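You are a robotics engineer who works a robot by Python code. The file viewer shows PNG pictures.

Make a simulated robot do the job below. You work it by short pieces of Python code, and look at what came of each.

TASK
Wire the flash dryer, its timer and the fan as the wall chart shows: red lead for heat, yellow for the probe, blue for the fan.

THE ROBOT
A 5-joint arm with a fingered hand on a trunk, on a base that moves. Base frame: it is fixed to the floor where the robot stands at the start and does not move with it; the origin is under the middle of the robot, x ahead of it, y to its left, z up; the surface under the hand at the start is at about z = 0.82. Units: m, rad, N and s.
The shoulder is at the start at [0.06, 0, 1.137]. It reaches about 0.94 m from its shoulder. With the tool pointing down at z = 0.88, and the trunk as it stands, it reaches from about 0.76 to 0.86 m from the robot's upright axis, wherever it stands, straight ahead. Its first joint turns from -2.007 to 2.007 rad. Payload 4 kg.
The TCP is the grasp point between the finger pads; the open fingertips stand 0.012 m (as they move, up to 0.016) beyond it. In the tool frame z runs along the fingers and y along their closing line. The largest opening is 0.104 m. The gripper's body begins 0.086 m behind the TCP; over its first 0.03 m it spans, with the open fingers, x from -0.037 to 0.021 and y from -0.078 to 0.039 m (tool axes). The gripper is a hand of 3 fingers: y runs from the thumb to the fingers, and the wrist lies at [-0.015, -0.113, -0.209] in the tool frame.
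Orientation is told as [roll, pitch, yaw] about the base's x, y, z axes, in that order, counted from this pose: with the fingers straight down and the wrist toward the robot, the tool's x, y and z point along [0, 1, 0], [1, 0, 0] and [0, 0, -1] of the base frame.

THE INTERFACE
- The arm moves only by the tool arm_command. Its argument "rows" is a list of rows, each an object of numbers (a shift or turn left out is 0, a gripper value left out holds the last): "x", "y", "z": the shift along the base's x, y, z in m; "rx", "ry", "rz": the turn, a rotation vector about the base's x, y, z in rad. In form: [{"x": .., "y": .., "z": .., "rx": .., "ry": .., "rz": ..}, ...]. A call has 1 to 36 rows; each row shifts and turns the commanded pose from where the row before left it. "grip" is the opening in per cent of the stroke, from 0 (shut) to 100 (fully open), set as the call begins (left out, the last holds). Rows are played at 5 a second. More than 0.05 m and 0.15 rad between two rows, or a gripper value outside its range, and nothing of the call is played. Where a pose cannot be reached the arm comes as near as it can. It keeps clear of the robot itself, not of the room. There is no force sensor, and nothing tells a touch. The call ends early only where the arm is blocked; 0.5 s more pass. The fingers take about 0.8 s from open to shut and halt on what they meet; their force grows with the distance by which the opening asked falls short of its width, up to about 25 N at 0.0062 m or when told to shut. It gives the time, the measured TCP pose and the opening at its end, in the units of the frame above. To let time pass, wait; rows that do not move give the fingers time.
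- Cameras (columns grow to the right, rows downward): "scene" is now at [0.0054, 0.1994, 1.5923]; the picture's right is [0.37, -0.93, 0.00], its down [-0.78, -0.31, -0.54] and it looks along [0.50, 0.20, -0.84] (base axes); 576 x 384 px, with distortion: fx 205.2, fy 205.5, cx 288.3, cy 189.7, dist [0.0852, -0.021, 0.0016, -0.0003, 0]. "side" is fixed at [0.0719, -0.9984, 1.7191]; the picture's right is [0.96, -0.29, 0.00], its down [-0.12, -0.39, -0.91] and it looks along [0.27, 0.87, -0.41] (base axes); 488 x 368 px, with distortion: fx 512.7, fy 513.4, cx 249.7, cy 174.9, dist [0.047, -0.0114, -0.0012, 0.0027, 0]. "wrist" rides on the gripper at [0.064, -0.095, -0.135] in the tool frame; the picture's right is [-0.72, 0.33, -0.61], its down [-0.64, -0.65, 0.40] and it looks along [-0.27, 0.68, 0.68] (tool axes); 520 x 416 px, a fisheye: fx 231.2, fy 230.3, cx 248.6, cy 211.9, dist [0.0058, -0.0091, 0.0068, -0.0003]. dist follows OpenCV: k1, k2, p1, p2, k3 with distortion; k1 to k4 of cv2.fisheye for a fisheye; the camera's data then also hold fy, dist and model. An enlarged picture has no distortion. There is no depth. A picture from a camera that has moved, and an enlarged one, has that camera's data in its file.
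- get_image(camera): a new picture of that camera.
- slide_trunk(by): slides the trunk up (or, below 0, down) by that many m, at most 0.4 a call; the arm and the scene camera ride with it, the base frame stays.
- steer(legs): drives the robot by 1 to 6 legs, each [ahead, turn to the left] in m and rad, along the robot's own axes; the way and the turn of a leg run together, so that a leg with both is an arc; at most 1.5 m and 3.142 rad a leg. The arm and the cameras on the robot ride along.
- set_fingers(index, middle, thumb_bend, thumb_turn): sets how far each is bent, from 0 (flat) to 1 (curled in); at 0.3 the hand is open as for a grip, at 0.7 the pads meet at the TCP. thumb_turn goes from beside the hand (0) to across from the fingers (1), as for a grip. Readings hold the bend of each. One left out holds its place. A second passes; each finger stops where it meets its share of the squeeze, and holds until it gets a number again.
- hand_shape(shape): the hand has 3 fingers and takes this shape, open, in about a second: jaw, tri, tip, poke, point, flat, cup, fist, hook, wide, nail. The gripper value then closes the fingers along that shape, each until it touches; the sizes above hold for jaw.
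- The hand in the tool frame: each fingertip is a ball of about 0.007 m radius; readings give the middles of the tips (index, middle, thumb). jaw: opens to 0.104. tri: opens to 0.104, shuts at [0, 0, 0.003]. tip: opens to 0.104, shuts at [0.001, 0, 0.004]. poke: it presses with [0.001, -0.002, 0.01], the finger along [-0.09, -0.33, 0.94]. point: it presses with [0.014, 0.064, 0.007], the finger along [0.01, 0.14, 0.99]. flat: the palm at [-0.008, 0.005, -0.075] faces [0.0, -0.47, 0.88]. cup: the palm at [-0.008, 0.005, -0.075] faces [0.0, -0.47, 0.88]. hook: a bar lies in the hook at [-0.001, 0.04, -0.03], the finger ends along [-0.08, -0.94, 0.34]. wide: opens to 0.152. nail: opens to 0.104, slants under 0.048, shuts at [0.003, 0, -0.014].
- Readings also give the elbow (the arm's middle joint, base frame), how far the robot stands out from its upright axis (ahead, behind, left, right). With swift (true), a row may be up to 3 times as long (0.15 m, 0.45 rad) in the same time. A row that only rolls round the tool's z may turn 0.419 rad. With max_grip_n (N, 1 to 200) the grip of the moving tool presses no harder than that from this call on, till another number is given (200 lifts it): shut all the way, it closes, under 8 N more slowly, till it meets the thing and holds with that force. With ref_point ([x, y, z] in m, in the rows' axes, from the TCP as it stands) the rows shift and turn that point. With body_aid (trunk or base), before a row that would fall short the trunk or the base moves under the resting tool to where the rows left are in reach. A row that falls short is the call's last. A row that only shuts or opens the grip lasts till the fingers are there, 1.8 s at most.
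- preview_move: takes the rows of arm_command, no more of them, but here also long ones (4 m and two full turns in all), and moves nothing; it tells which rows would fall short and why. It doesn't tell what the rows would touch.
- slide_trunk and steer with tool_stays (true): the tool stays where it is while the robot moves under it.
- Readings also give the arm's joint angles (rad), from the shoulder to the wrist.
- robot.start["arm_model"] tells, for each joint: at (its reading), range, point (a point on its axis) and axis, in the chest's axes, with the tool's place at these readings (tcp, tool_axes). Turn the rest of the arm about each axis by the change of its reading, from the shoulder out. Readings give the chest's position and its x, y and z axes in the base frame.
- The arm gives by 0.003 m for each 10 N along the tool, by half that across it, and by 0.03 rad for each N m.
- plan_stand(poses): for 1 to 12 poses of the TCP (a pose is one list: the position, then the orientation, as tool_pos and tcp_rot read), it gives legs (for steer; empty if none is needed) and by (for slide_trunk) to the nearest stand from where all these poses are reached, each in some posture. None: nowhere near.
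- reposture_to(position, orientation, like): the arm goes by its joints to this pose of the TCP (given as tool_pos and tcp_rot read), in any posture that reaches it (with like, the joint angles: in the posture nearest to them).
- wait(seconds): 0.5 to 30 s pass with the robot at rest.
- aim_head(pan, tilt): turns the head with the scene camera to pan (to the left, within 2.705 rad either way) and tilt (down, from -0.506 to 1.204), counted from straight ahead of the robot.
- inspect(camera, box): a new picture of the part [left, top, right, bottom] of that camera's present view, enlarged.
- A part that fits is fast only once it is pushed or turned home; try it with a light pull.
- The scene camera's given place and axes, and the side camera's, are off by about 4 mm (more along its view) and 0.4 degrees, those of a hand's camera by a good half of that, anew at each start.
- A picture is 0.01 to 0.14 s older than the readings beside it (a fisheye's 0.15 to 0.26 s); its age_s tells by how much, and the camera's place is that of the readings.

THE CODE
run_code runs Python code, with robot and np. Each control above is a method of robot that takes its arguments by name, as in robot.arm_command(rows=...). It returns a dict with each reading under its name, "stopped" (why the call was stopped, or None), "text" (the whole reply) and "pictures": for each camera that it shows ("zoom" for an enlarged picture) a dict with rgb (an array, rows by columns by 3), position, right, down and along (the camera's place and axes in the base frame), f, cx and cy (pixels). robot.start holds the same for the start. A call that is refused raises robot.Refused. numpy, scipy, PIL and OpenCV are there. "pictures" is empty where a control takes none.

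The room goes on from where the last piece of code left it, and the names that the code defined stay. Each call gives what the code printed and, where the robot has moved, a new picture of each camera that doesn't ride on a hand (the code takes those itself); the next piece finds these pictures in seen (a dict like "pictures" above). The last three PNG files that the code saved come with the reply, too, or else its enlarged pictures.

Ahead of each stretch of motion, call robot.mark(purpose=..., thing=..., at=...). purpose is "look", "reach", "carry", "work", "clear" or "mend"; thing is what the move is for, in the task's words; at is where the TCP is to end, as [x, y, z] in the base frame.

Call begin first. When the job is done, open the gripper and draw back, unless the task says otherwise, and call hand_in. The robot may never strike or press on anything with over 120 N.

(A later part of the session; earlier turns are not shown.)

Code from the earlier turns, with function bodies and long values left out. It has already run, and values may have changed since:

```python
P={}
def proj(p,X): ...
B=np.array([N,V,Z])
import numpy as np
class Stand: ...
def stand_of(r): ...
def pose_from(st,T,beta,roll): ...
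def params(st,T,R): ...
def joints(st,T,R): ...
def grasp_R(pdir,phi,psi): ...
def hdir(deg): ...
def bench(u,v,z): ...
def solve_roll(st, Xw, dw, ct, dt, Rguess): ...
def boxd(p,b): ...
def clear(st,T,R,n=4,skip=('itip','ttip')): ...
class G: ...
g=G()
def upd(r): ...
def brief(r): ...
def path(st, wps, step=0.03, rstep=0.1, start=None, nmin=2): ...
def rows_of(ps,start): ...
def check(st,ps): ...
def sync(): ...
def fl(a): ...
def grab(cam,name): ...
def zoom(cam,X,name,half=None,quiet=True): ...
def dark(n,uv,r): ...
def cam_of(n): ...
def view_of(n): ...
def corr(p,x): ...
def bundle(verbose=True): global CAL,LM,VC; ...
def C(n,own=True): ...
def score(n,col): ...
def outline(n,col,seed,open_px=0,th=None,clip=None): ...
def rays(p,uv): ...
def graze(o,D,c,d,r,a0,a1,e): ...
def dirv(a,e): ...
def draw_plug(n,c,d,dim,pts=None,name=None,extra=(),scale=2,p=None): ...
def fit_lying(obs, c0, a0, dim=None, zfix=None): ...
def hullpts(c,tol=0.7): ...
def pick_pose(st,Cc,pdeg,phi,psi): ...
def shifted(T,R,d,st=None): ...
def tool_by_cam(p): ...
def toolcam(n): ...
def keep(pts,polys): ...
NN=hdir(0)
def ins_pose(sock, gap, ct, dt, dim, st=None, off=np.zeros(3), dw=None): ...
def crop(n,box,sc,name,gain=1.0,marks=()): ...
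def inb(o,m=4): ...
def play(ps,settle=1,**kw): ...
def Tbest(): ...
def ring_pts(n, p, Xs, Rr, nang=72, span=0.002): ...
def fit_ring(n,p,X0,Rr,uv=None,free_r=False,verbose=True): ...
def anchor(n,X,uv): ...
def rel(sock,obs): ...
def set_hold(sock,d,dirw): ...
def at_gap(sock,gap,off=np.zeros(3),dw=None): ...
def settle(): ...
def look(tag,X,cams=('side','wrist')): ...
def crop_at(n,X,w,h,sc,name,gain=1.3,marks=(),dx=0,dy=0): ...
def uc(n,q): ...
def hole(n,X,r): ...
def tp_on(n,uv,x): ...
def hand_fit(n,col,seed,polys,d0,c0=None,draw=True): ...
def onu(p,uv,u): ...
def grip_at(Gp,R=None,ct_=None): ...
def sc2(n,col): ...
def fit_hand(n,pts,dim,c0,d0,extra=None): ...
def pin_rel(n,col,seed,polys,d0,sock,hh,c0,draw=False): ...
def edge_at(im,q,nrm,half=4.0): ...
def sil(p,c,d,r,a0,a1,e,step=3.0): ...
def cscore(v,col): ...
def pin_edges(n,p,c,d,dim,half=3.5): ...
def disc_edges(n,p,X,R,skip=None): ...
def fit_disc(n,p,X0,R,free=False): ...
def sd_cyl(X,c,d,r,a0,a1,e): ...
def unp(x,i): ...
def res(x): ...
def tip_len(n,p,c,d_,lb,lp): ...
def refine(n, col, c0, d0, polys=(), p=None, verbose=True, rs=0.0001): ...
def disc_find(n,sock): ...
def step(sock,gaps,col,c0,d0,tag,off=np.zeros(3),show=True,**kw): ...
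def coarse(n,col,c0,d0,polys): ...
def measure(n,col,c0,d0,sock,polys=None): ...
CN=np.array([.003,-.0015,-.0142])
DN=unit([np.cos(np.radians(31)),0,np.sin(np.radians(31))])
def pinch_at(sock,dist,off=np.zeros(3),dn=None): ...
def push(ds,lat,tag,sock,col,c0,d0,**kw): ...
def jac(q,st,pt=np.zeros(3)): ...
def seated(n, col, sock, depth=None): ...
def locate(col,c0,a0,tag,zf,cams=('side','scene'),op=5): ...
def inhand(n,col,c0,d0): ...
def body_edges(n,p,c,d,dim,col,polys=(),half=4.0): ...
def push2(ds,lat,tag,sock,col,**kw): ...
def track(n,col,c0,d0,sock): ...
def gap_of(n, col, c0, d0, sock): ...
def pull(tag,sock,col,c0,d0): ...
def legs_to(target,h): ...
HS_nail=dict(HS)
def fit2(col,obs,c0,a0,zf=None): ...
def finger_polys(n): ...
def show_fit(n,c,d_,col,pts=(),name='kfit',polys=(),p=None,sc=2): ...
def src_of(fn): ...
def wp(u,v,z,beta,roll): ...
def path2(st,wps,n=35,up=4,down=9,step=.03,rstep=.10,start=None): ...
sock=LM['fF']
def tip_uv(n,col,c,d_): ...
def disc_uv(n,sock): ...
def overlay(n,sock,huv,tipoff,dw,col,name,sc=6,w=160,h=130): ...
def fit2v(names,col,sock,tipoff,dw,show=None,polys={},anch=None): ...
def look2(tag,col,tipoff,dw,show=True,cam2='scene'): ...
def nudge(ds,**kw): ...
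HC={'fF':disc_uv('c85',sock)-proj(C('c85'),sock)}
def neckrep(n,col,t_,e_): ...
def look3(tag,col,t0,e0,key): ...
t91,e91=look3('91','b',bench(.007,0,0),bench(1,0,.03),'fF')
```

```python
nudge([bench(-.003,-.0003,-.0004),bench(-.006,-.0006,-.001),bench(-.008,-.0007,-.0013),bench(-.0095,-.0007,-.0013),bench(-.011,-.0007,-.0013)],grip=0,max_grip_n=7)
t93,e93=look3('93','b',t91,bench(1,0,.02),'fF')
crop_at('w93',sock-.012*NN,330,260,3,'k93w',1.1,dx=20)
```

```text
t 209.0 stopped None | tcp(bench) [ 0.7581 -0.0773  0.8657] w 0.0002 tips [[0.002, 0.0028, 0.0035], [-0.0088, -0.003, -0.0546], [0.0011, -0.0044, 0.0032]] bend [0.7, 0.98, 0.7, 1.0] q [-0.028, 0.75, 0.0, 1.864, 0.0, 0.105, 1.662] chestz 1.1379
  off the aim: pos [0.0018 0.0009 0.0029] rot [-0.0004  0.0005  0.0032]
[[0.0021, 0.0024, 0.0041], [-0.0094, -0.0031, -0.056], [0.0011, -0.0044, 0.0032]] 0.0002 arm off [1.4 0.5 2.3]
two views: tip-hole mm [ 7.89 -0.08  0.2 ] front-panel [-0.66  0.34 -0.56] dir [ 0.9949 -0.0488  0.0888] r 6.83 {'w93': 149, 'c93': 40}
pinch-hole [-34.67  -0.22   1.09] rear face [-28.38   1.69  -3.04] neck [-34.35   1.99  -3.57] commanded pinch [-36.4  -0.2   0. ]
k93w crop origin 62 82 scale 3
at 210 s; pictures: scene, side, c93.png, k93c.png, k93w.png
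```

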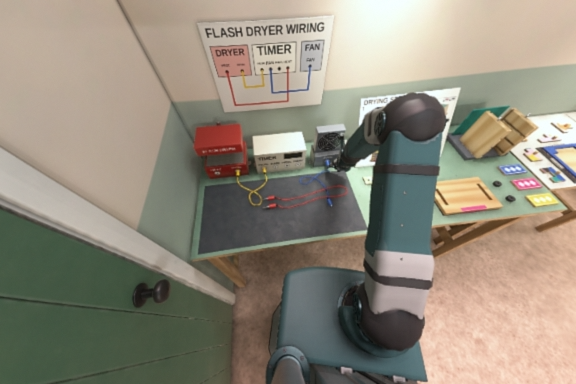

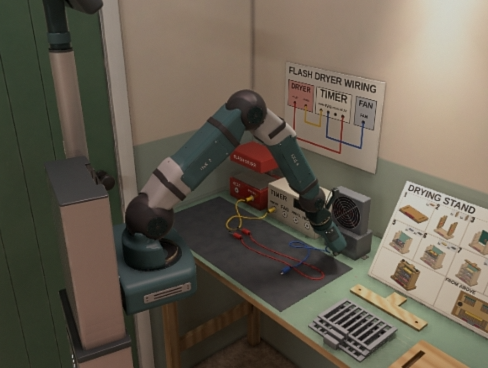

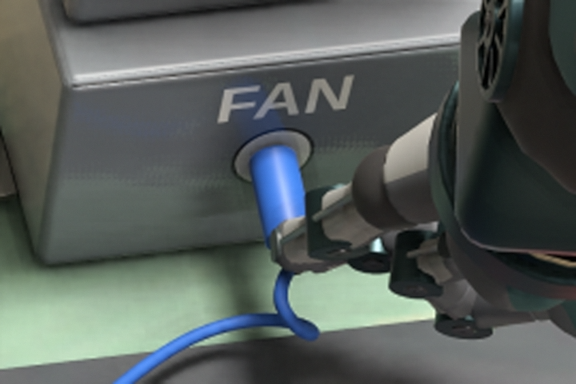

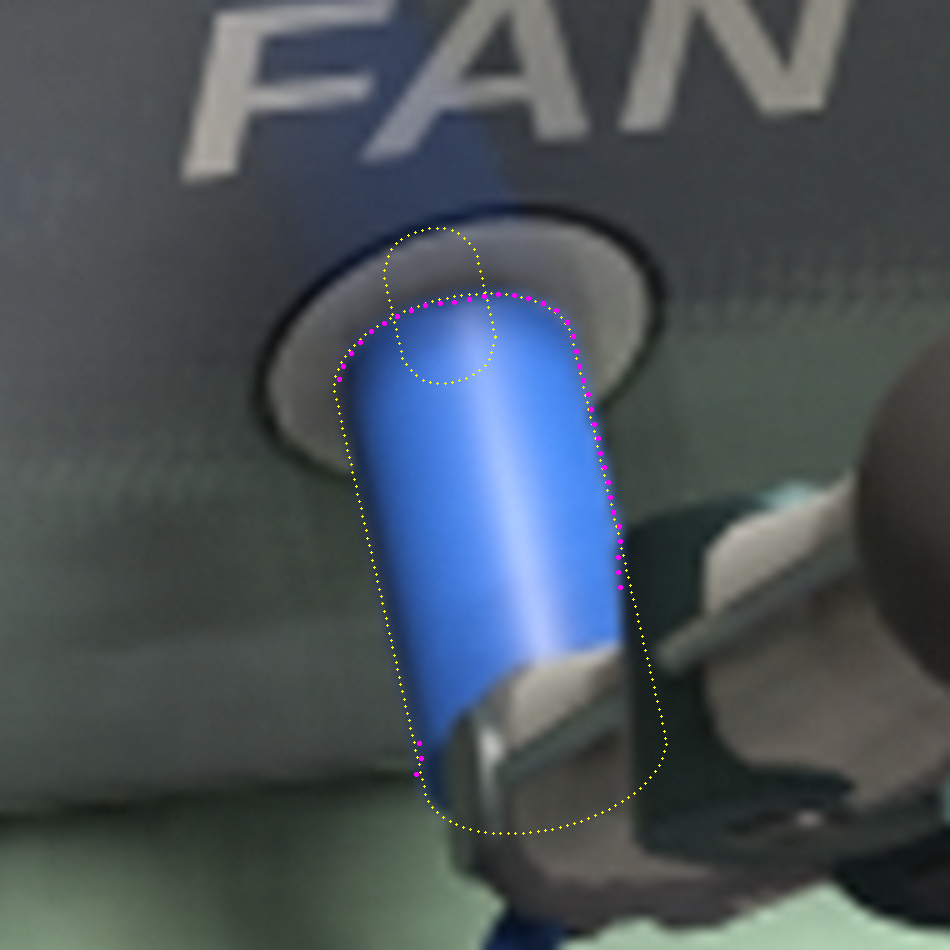

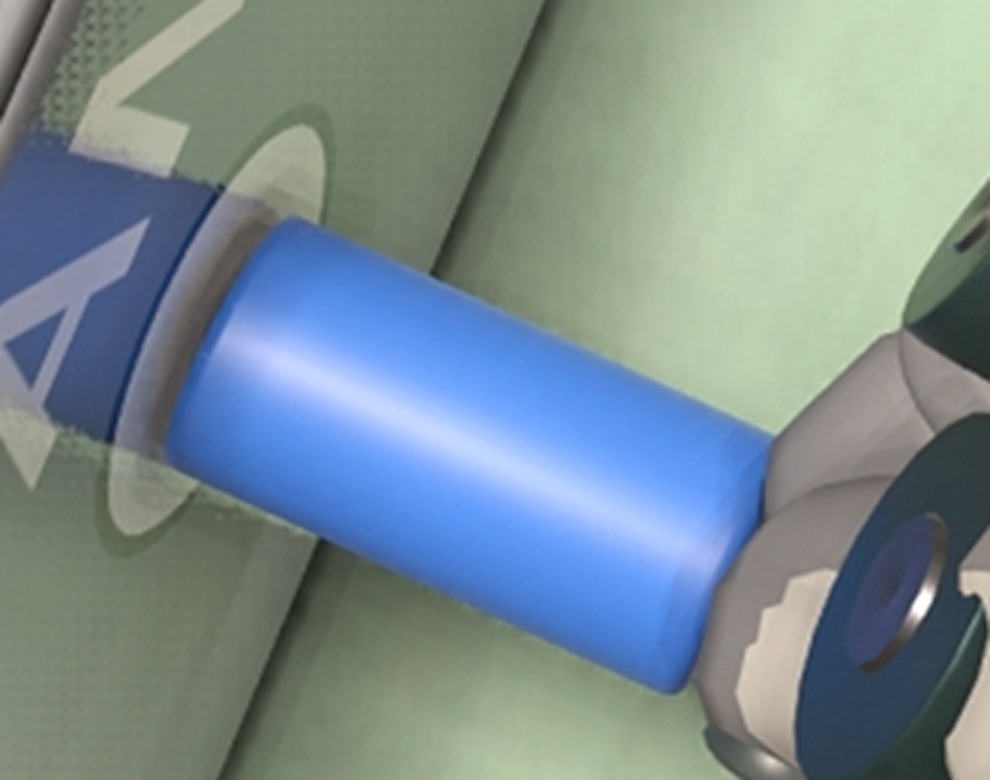

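```python
upd(robot.arm_command(rows=[dict(x=0.,y=0.,z=0.)],grip=19))
nudge([bench(.0002,.0008,-.001),bench(.0005,.0016,-.002)])
t94,e94=look3('94','b',t91,bench(1,-.02,.04),'fF')
crop_at('w94',sock-.012*NN,330,260,3,'k94w',1.1,dx=20)
```

```text
t 211.4 stopped None | tcp(bench) [ 0.7564 -0.0747  0.8605] w 0.0193 tips [[0.0001, 0.0168, 0.0042], [-0.0092, -0.003, -0.0473], [0.0003, -0.0181, 0.0026]] bend [0.61, 0.93, 0.63, 1.0] q [-0.033, 0.759, 0.0, 1.864, 0.0, 0.099, 1.665] chestz 1.1378
  off the aim: pos [-0.0003  0.0019 -0.0002] rot [-0.0013  0.0021  0.0054]
[[0.0001, 0.0168, 0.0042], [-0.0092, -0.003, -0.0473], [0.0003, -0.0181, 0.0026]] 0.0193 arm off [0.3 2.1 0.9]
two views: tip-hole mm [ 7.69 -0.07  0.11] front-panel [-0.89  0.24 -0.35] dir [ 0.9979 -0.0359  0.0531] r 6.87 {'w94': 165, 'c94': 36}
pinch-hole [-34.45   2.75  -2.08] rear face [-28.69   1.24  -1.83] neck [-34.68   1.45  -2.15] commanded pinch [-35.9   1.4  -2. ]
k94w crop origin 60 85 scale 3
at 212 s; pictures: scene, side, c94.png, k94c.png, k94w.png
```

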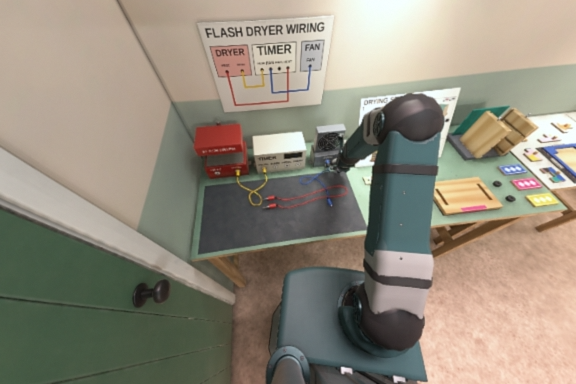

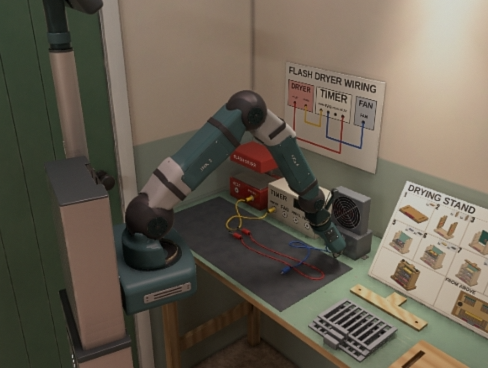

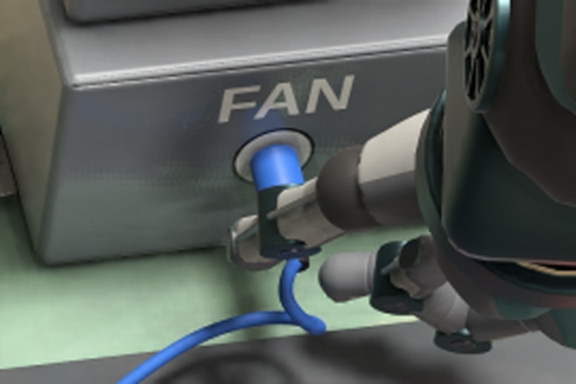

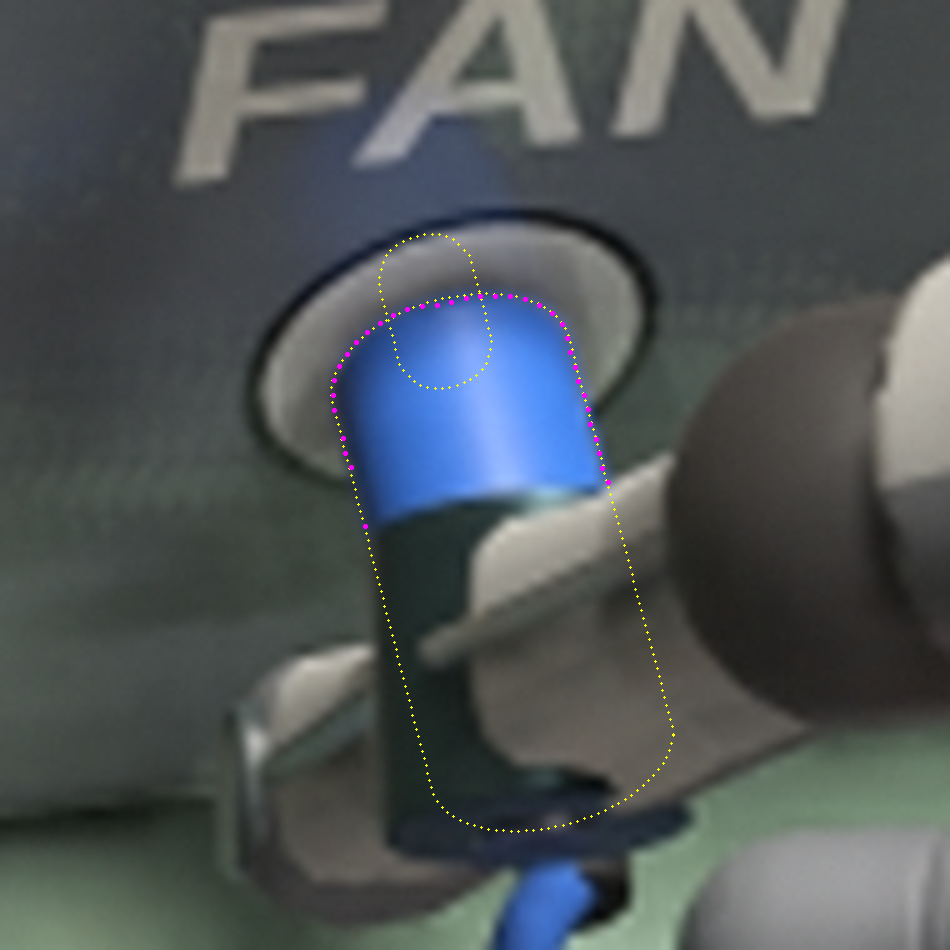

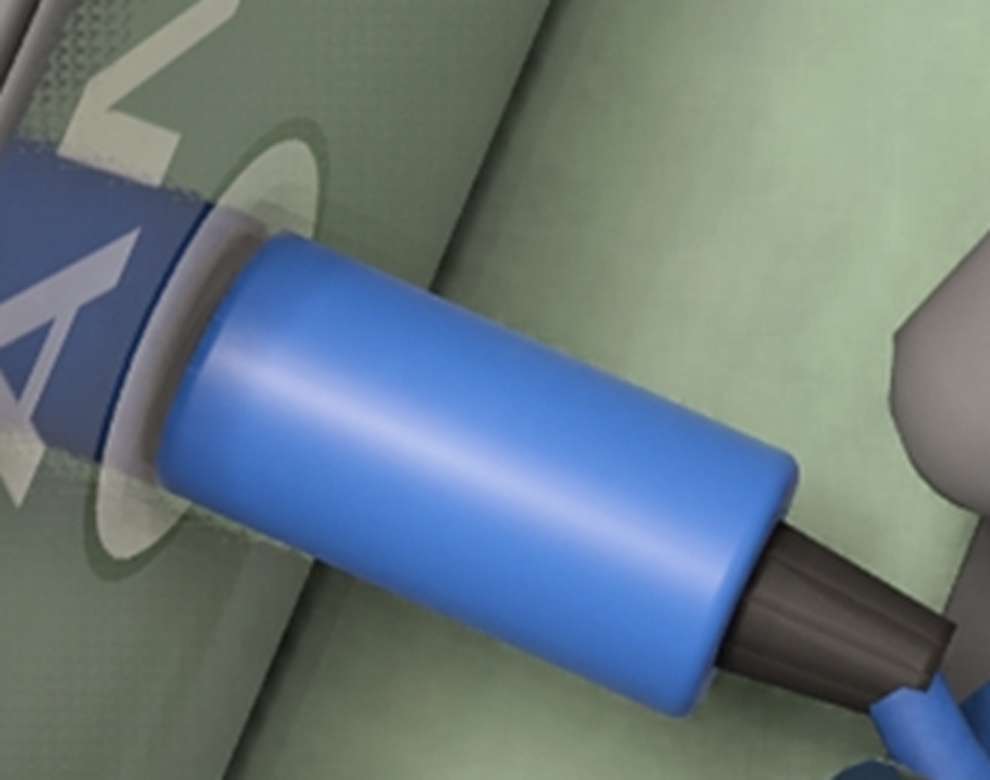

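```python
upd(robot.arm_command(rows=[dict(x=0.,y=0.,z=0.)],grip=0,max_grip_n=7));print(g.r['fingertips'])
nudge([bench(.001,-.0007,.001),bench(.003,-.0011,.0017),bench(.0055,-.0011,.002),bench(.0075,-.0011,.002),bench(.009,-.0011,.002)],grip=0,max_grip_n=9)
t95,e95=look3('95','b',t91,bench(1,0,.01),'fF')
crop_at('w95',sock-.012*NN,330,260,3,'k95w',1.1,dx=20)
```

```text
[[0.0012, 0.0109, 0.005], [-0.0092, -0.003, -0.0473], [-0.0009, -0.0071, 0.004]]
t 214.7 stopped None | tcp(bench) [ 0.7609 -0.078   0.8632] w 0.0 tips [[0.0014, 0.0093, 0.0043], [-0.0094, -0.0038, -0.0547], [-0.0042, -0.0072, 0.0034]] bend [0.66, 0.99, 0.7, 1.0] q [-0.031, 0.766, 0.0, 1.836, 0.0, 0.127, 1.663] chestz 1.1377
  off the aim: pos [-0.0049 -0.0003  0.0005] rot [-0.001   0.0087  0.003 ]
[[0.0014, 0.0093, 0.0043], [-0.0087, -0.0029, -0.055], [-0.0042, -0.0072, 0.0034]] 0.0 arm off [-4.  -0.2  0.7]
two views: tip-hole mm [7.8  0.12 0.29] front-panel [-0.75 -0.13 -0.51] dir [0.9953 0.0292 0.0928] r 6.85 {'w95': 143, 'c95': 37}
pinch-hole [-29.78  -0.1   -0.02] rear face [-28.48  -0.94  -3.09] neck [-34.45  -1.12  -3.65] commanded pinch [-26.9   0.3   0. ]
k95w crop origin 61 81 scale 3
at 215 s; pictures: scene, side, c95.png, k95c.png, k95w.png
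```

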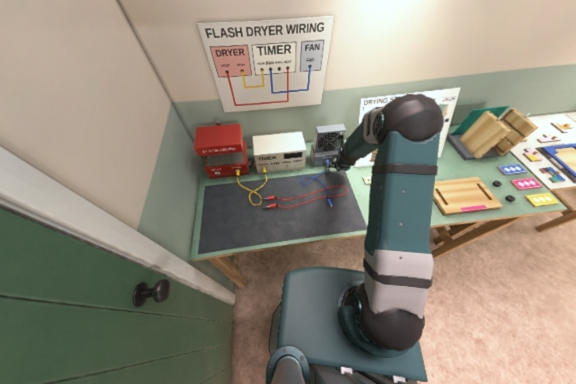

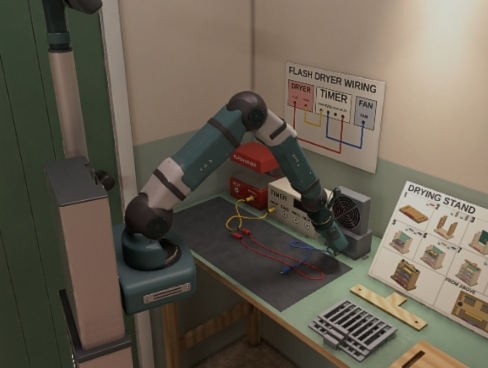

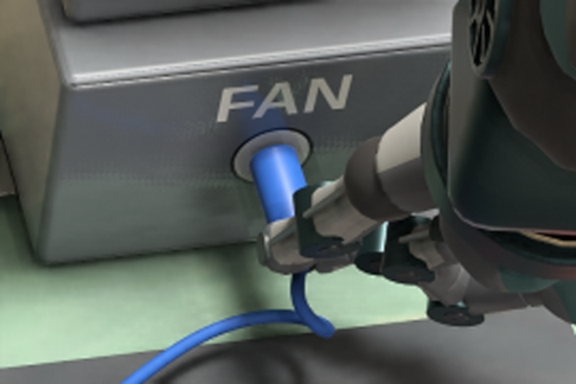

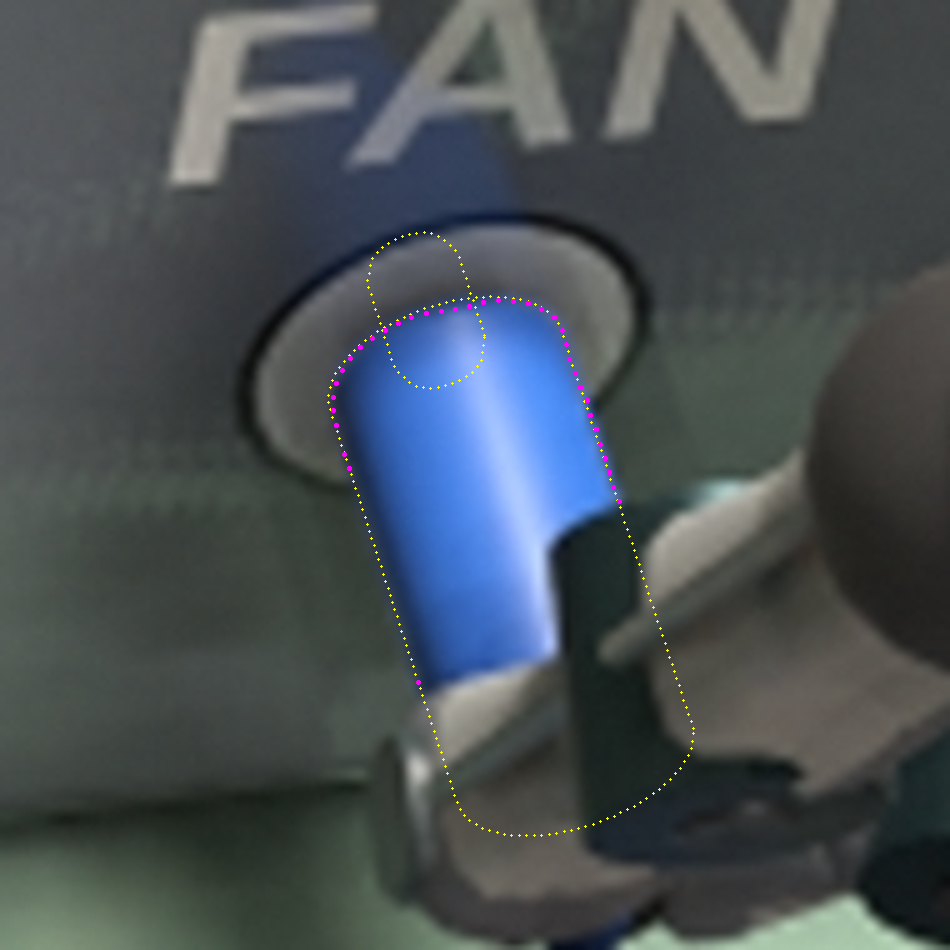

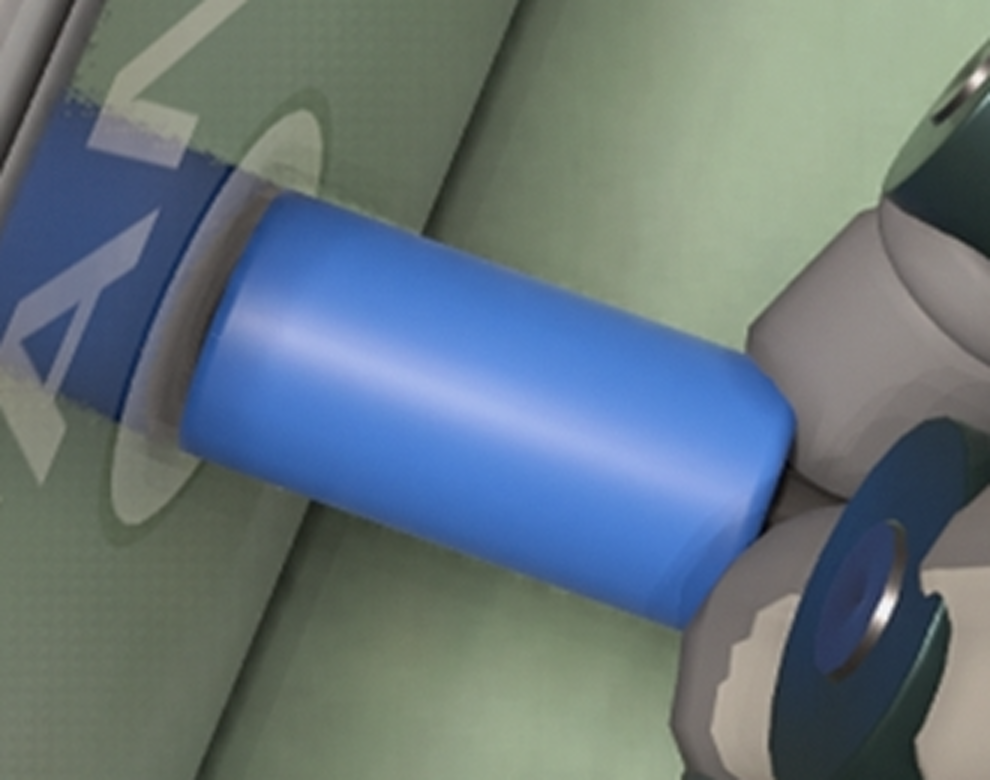

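```python
nudge([bench(0,.0005,.0013),bench(.0003,.0009,.0026),bench(.0008,.0012,.0038)])
t96,e96=look3('96','b',t91,bench(1,0,.01),'fF')
crop_at('w96',sock-.012*NN,330,260,3,'k96w',1.1,dx=20)
```

```text
t 216.1 stopped None | tcp(bench) [ 0.7629 -0.076   0.8659] w 0.0 tips [[0.0014, 0.0093, 0.0043], [-0.0087, -0.0029, -0.055], [-0.0025, -0.0055, 0.0031]] bend [0.66, 0.98, 0.7, 1.0] q [-0.033, 0.757, 0.0, 1.836, 0.0, 0.136, 1.667] chestz 1.1377
  off the aim: pos [-0.0037  0.0005 -0.0006] rot [-0.0003  0.0078  0.0014]
[[0.0014, 0.0093, 0.0043], [-0.0087, -0.0029, -0.055], [-0.0025, -0.0055, 0.0031]] 0.0 arm off [-4.3  0.1  0.2]
two views: tip-hole mm [8.29 0.13 0.19] front-panel [-0.3   0.02 -0.14] dir [0.9992 0.0124 0.0386] r 6.86 {'w96': 130, 'c96': 33}
pinch-hole [-29.69   0.79   3.57] rear face [-28.14  -0.33  -1.22] neck [-34.14  -0.4   -1.45] commanded pinch [-26.1   1.5   3.8]
k96w crop origin 61 82 scale 3
at 217 s; pictures: scene, side, c96.png, k96c.png, k96w.png
```

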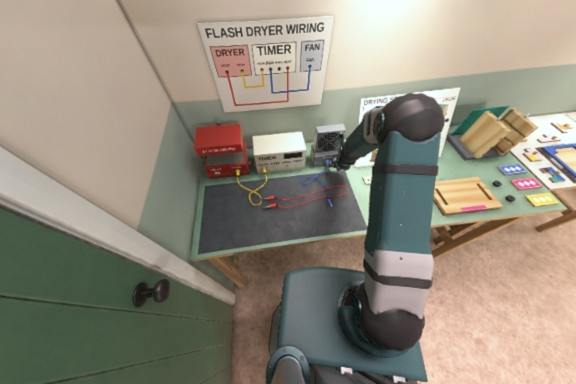

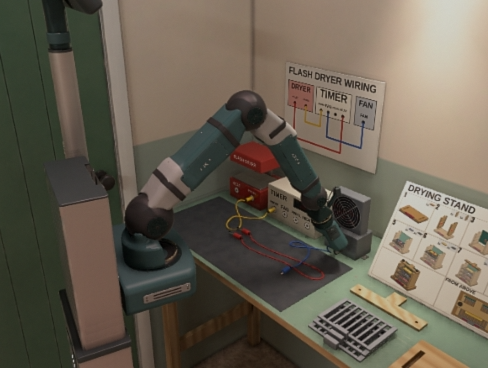

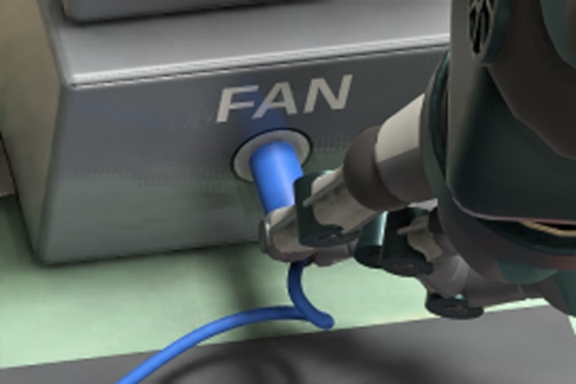

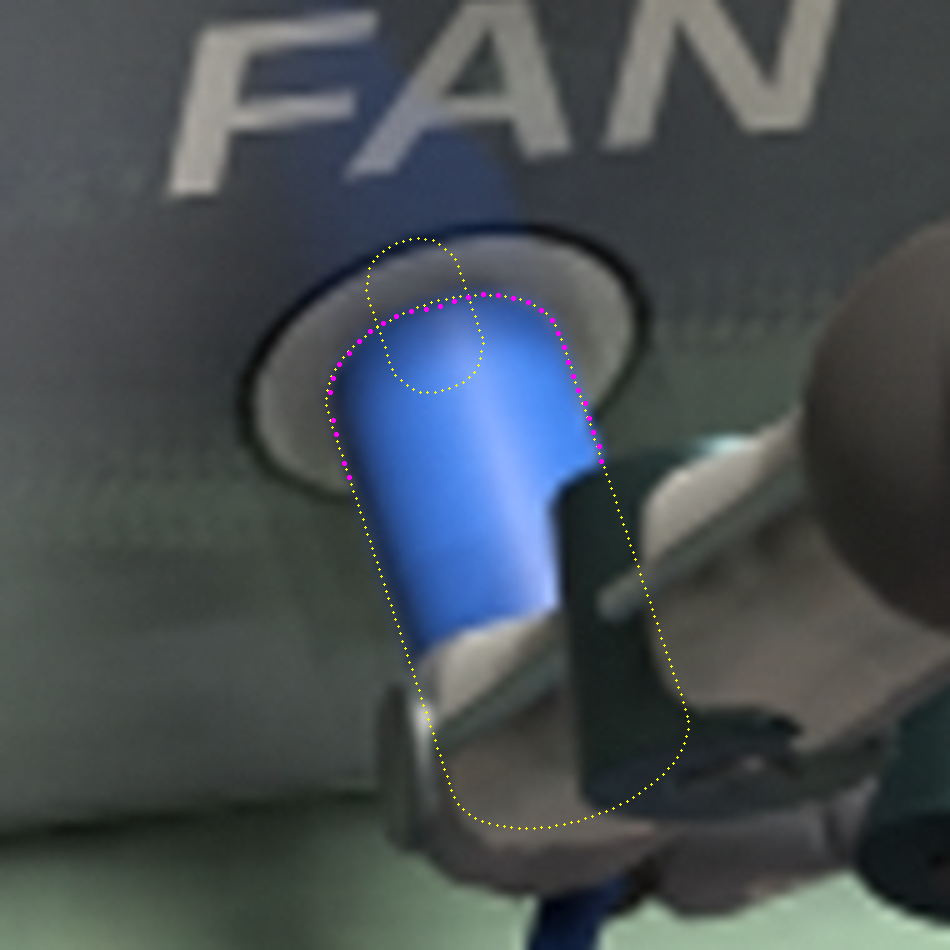

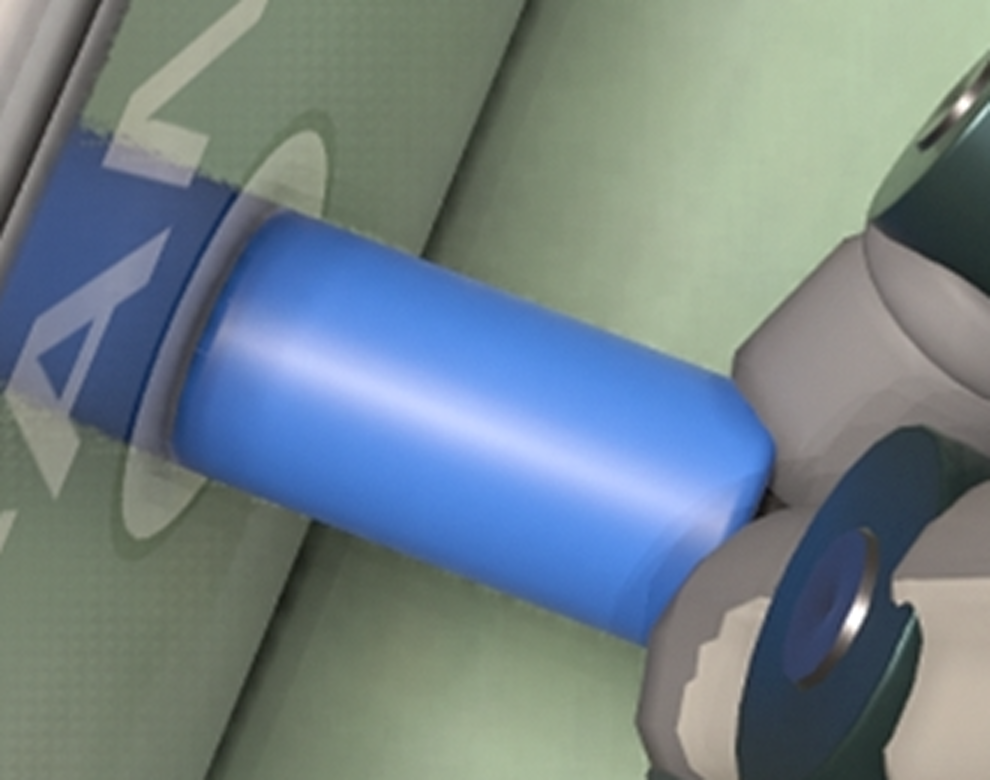

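```python
nudge([bench(.0008,.0002,.0007),bench(.0016,.0004,.0013)])
t97,e97=look3('97','b',t96,bench(1,0,.02),'fF')
crop_at('w97',sock-.012*NN,330,260,3,'k97w',1.1,dx=20)
```

```text
t 217.3 stopped None | tcp(bench) [ 0.7622 -0.0768  0.8679] w 0.0 tips [[0.0014, 0.0093, 0.0043], [-0.0087, -0.0029, -0.055], [-0.0025, -0.0055, 0.0031]] bend [0.65, 0.98, 0.7, 1.0] q [-0.033, 0.756, 0.0, 1.834, 0.0, 0.141, 1.669] chestz 1.1377
  off the aim: pos [-0.006  -0.0007  0.0001] rot [0.0001 0.0095 0.0016]
[[0.0014, 0.0093, 0.0043], [-0.0087, -0.0029, -0.055], [-0.0025, -0.0055, 0.0031]] 0.0 arm off [-6.2 -0.2  0.2]
two views: tip-hole mm [ 8.68  0.1  -0.06] front-panel [ 0.08  0.08 -0.1 ] dir [1.     0.0018 0.0057] r 6.86 {'w97': 131, 'c97': 35}
pinch-hole [-29.31   1.27   4.88] rear face [-27.78   0.03  -0.26] neck [-33.78   0.02  -0.3 ] commanded pinch [-24.5   1.9   5.1]
k97w crop origin 59 87 scale 3
at 218 s; pictures: scene, side, c97.png, k97c.png, k97w.png
```

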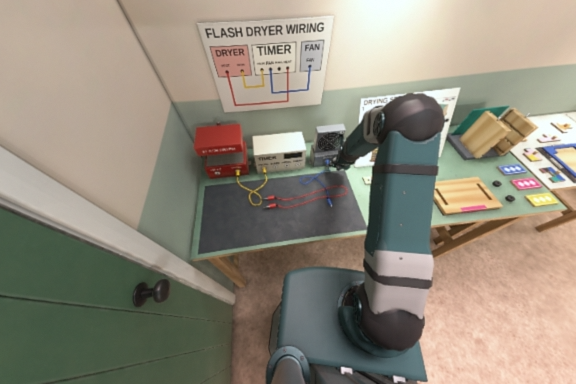

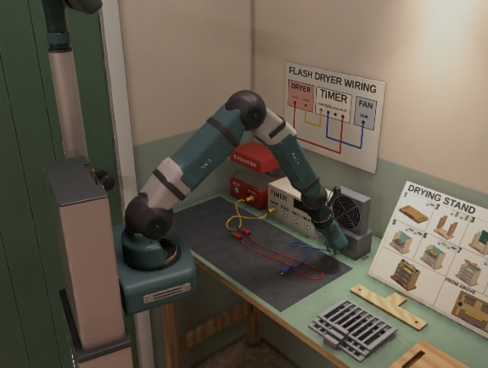

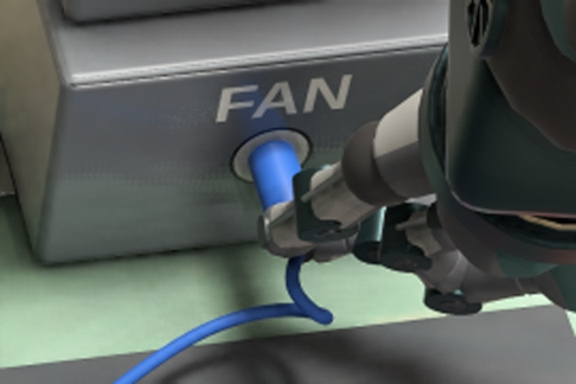

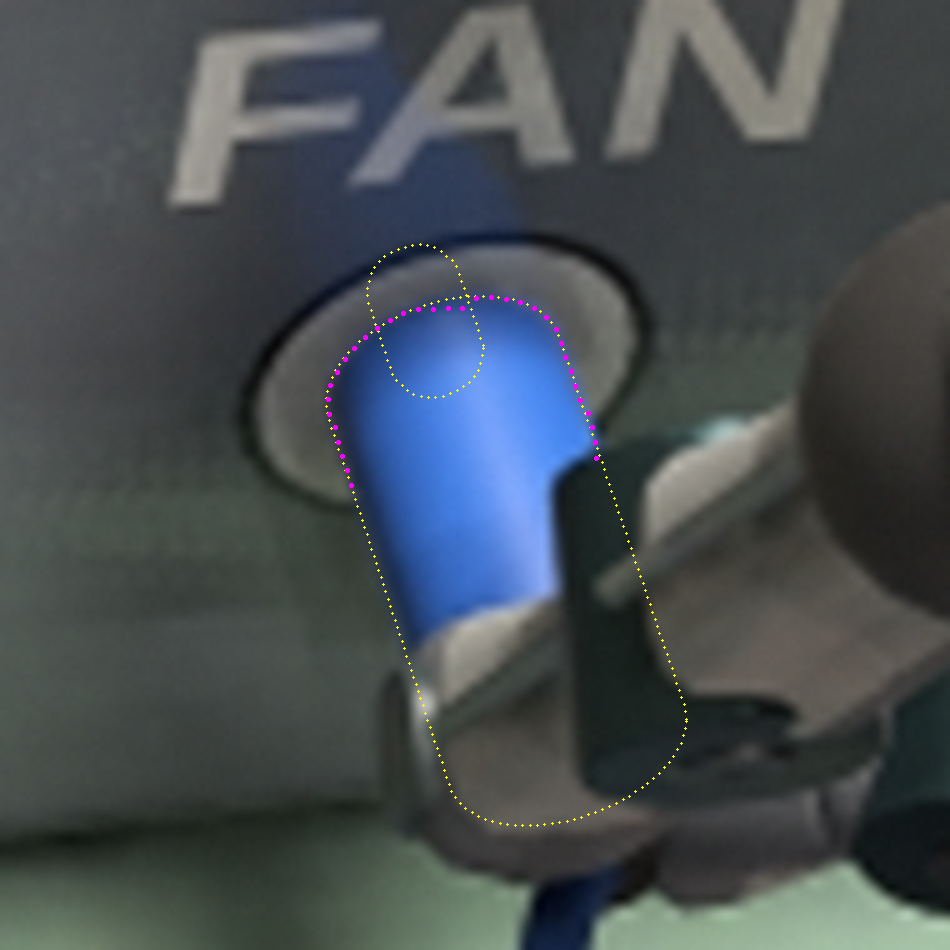

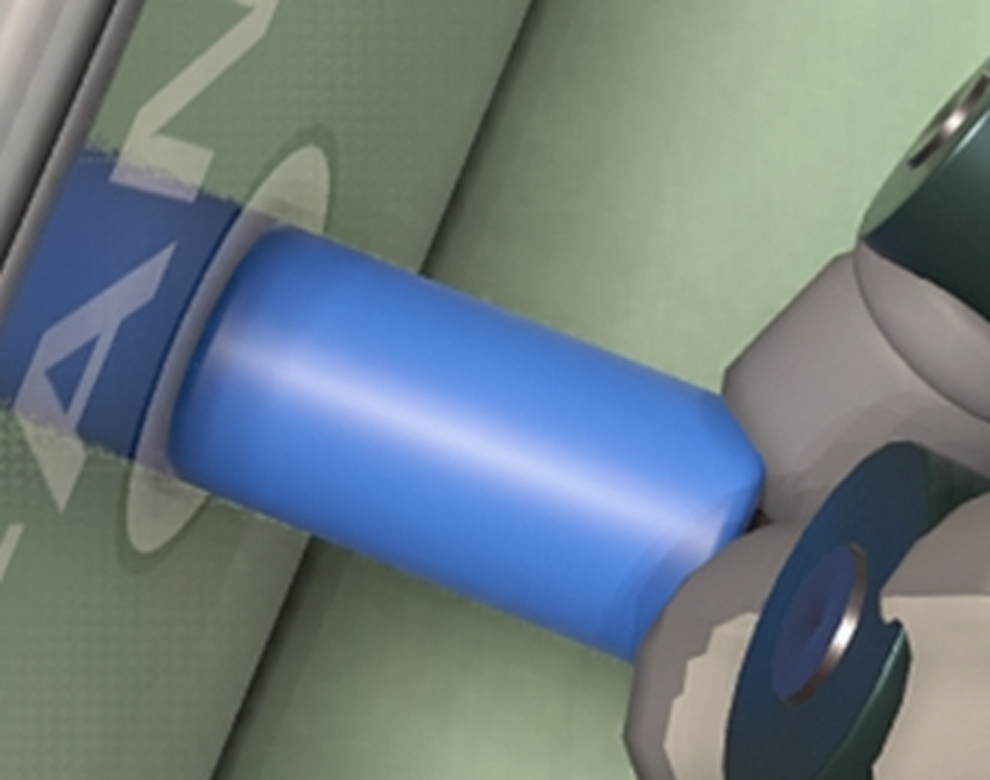

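```python
nudge([bench(-.003,-.0002,-.0006),bench(-.006,-.0004,-.0014),bench(-.0085,-.0006,-.002),bench(-.0105,-.0006,-.002)],grip=0,max_grip_n=2.5)
t98,e98=look3('98','b',t97,NN,'fF')
crop_at('w98',sock-.012*NN,330,260,3,'k98w',1.1,dx=20)
```

```text
t 219.0 stopped None | tcp(bench) [ 0.7586 -0.0758  0.8658] w 0.0 tips [[0.0007, 0.0081, 0.0035], [-0.0093, -0.003, -0.0535], [-0.0002, -0.0056, 0.0023]] bend [0.68, 0.98, 0.7, 1.0] q [-0.031, 0.747, 0.0, 1.861, 0.0, 0.112, 1.665] chestz 1.1363
  off the aim: pos [ 0.0009  0.0009 -0.    ] rot [-0.0028 -0.0011  0.0021]
[[0.0015, 0.007, 0.0044], [-0.0085, -0.0031, -0.053], [0.0015, -0.0055, 0.0036]] 0.0 arm off [0.3 1.  0.4]
two views: tip-hole mm [ 9.03 -0.01  0.02] front-panel [ 0.44  0.13 -0.16] dir [ 0.9997 -0.0159  0.021 ] r 6.84 {'w98': 131, 'c98': 38}
pinch-hole [-32.95   1.23   3.82] rear face [-27.41   0.57  -0.75] neck [-33.41   0.67  -0.87] commanded pinch [-35.    1.3   3.1]
k98w crop origin 60 87 scale 3
at 219 s; pictures: scene, side, c98.png, k98c.png, k98w.png
```

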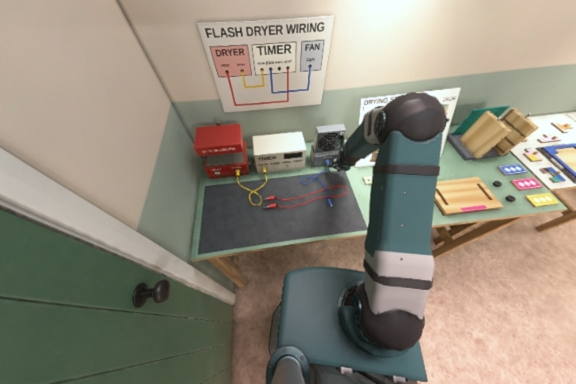

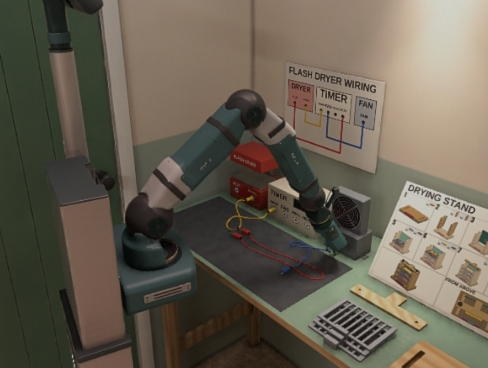

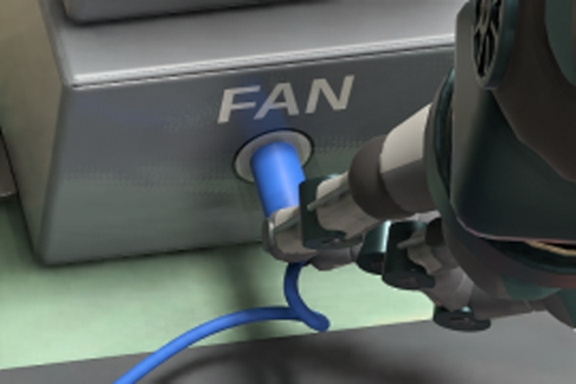

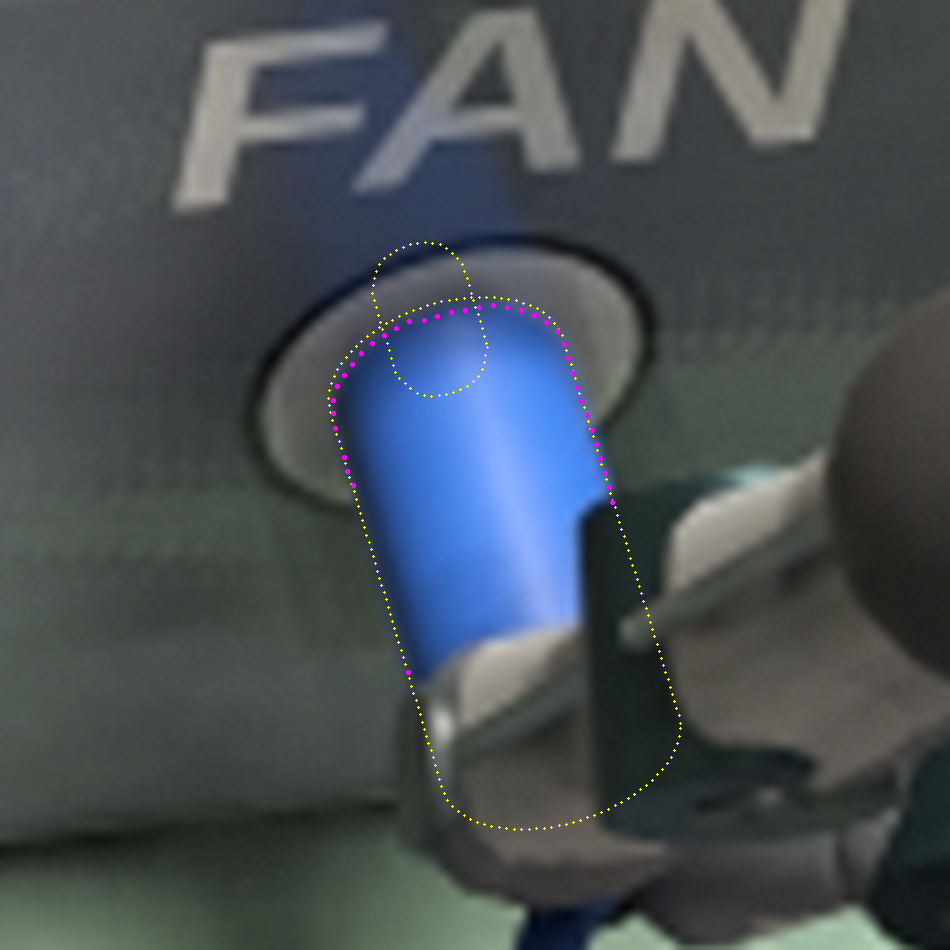

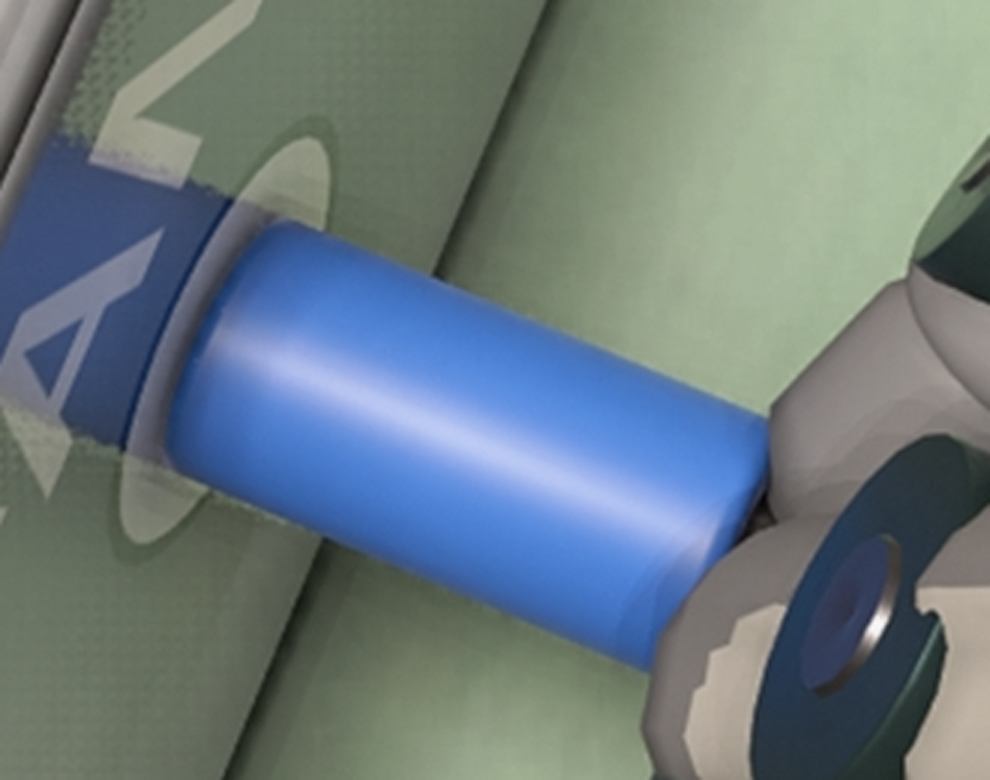

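```python
for k in [22,23,24,25,26,27,29,30,31,32,33,34,35,36,37,38,39,47,48,49,50,51,52,53,54,55,56]:
    if 'c%d'%k in globals():
        c_,d_=globals()['c%d'%k],globals()['d%d'%k];print(k,(c_*1000).round(1),np.round(d_,3),'phi',round(np.degrees(np.arctan2(d_[2],d_[0])),1))
print(HS_nail);print(CN,DN)
print(sorted(P.keys()))
zoom('scene',bench(.65,.03,.83),'c99',half=45)
zoom('side',bench(.65,.03,.83),'s99',half=70)
```

```text
22 [  2.8   0.2 -11.7] [0.9   0.093 0.426] phi 25.3
23 [  2.7  -0.2 -10.8] [0.909 0.073 0.411] phi 24.4
24 [  2.9   0.2 -10.5] [0.895 0.051 0.444] phi 26.4
25 [  3.9  -1.4 -10.5] [0.958 0.068 0.277] phi 16.1
26 [ 2.8  0.5 -7.8] [0.958 0.067 0.28 ] phi 16.3
27 [ 3.1 -0.3 -8.7] [0.881 0.017 0.472] phi 28.2
29 [  5.9  -2.2 -11.6] [ 0.879 -0.028  0.477] phi 28.5
30 [  5.2  -1.8 -10.6] [ 0.854 -0.046  0.519] phi 31.3
31 [  5.2  -1.7 -10.5] [ 0.853 -0.046  0.52 ] phi 31.4
32 [  5.2  -1.6 -10.4] [ 0.852 -0.046  0.521] phi 31.4
33 [  5.2  -1.7 -10.5] [ 0.853 -0.046  0.519] phi 31.3
34 [  4.9  -1.6 -10.7] [ 0.854 -0.045  0.518] phi 31.2
35 [  6.   -1.4 -10.4] [ 0.837 -0.099  0.539] phi 32.8
36 [  5.9  -1.5 -10.3] [ 0.84  -0.104  0.533] phi 32.4
37 [-0.5 -1.7 -9.9] [ 0.884 -0.014  0.468] phi 27.9
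38 [20.4 -0.8 -2.1] [ 0.901 -0.044  0.431] phi 25.5
39 [21.4 -1.9 -5.4] [ 0.896 -0.065  0.44 ] phi 26.2
47 [-1.2 -0.5 -2.5] [0.721 0.525 0.452] phi 32.1
48 [  5.5  -0.5 -11.4] [0.818 0.275 0.506] phi 31.7
49 [  5.9  -0.2 -11.1] [0.843 0.167 0.511] phi 31.2
50 [  6.3  -0.8 -10.4] [0.884 0.08  0.46 ] phi 27.5
51 [  6.3  -0.8 -10.5] [0.885 0.08  0.458] phi 27.3
52 [  6.   -0.9 -10.6] [0.886 0.069 0.459] phi 27.4
53 [  4.8  -1.2 -11. ] [0.894 0.115 0.432] phi 25.8
54 [  4.7  -0.6 -10.2] [0.883 0.111 0.456] phi 27.3
55 [20.2 -1.  -6.2] [0.886 0.114 0.449] phi 26.9
56 [21.1  1.9 -3.2] [0.876 0.094 0.473] phi 28.4
{'itip': ((0.002, 0.013, -0.014), 0.007), 'iDIP': ((0.003, 0.028, -0.024), 0.01), 'iPIP': ((0.009, 0.048, -0.034), 0.011), 'iMCP': ((0.011, 0.032, -0.06), 0.013), 'mMCP': ((-0.015, 0.028, -0.076), 0.013), 'mPIP': ((-0.014, 0.031, -0.036), 0.01), 'ttip': ((0.002, -0.013, -0.014), 0.007), 'tIP': ((0.001, -0.037, -0.022), 0.011), 'tM': ((0, -0.03, -0.05), 0.014), 'tb': ((0, -0.033, -0.079), 0.02), 'palm': ((-0.008, 0, -0.095), 0.03), 'palm2': ((-0.01, -0.04, -0.118), 0.035), 'flange': ((-0.015, -0.068, -0.15), 0.046), 'wrist': ((-0.015, -0.113, -0.209), 0.062), 'cam': ((np.float64(0.06390266133190457), np.float64(-0.09906505441670022), np.float64(-0.14126345683650468)), 0.013), 'mtip': ((-0.009, -0.003, -0.046), 0.008), 'mDIP': ((-0.011, 0.002, -0.035), 0.009), 'camb': ((np.float64(0.06879316904742148), np.float64(-0.11138797381026175), np.float64(-0.15343837334152657)), 0.013)}
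[ 0.003  -0.0015 -0.0142] [0.8572 0.     0.515 ]
['c0', 'c13', 'c14', 'c17', 'c18', 'c19', 'c24c', 'c25', 'c26', 'c30', 'c3_y', 'c41', 'c46', 'c50', 'c6', 'c60b', 'c60r', 'c60s', 'c71', 'c72', 'c76', 'c79', 'c7_y', 'c80', 'c81', 'c82', 'c83', 'c84', 'c85', 'c86', 'c87', 'c88', 'c89', 'c90', 'c91', 'c92', 'c93', 'c94', 'c95', 'c96', 'c97', 'c98', 'c_floor', 'c_hand', 'c_l1', 'c_l2', 'c_u1', 'c_u2', 'cb', 's0', 's12', 's13', 's14', 's15', 's16', 's17', 's18', 's19', 's22', 's24', 's24h', 's25', 's25h', 's26', 's27', 's2_f', 's30', 's3_y', 's41', 's46', 's47', 's50', 's59', 's5_y', 's6', 's60b', 's60r', 's70', 's71', 's72', 's73', 's75', 's76', 's77', 's78', 's79', 's7_y', 's8', 's87', 's88', 's_hand', 's_hand2', 's_l1', 's_l2', 's_leads', 's_left', 's_u1', 's_u2', 's_units', 'w0', 'w1', 'w10', 'w11', 'w12', 'w13', 'w14', 'w15', 'w16', 'w16f', 'w18', 'w19', 'w1_d', 'w1_r', 'w1_t', 'w1_y', 'w2', 'w20', 'w21', 'w22', 'w23', 'w24', 'w25', 'w26', 'w27', 'w28', 'w29', 'w2_d', 'w2_f', 'w2_t', 'w2_y', 'w30', 'w31', 'w32', 'w33', 'w34', 'w35', 'w36', 'w37', 'w38', 'w39', 'w3_y', 'w40', 'w41', 'w42', 'w43', 'w44', 'w45', 'w47', 'w48', 'w49', 'w4_y', 'w50', 'w51', 'w52', 'w53', 'w54', 'w55', 'w56', 'w57', 'w58', 'w5_y', 'w6', 'w72', 'w73', 'w74', 'w75', 'w77', 'w78', 'w79', 'w7_y', 'w81', 'w82', 'w83', 'w84', 'w85', 'w86', 'w87', 'w88', 'w89', 'w8_y', 'w8b', 'w9', 'w90', 'w91', 'w92', 'w93', 'w94', 'w95', 'w96', 'w97', 'w98', 'w_base', 'w_hand', 'w_z0']
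at 219 s; pictures: c99.png, s99.png
```

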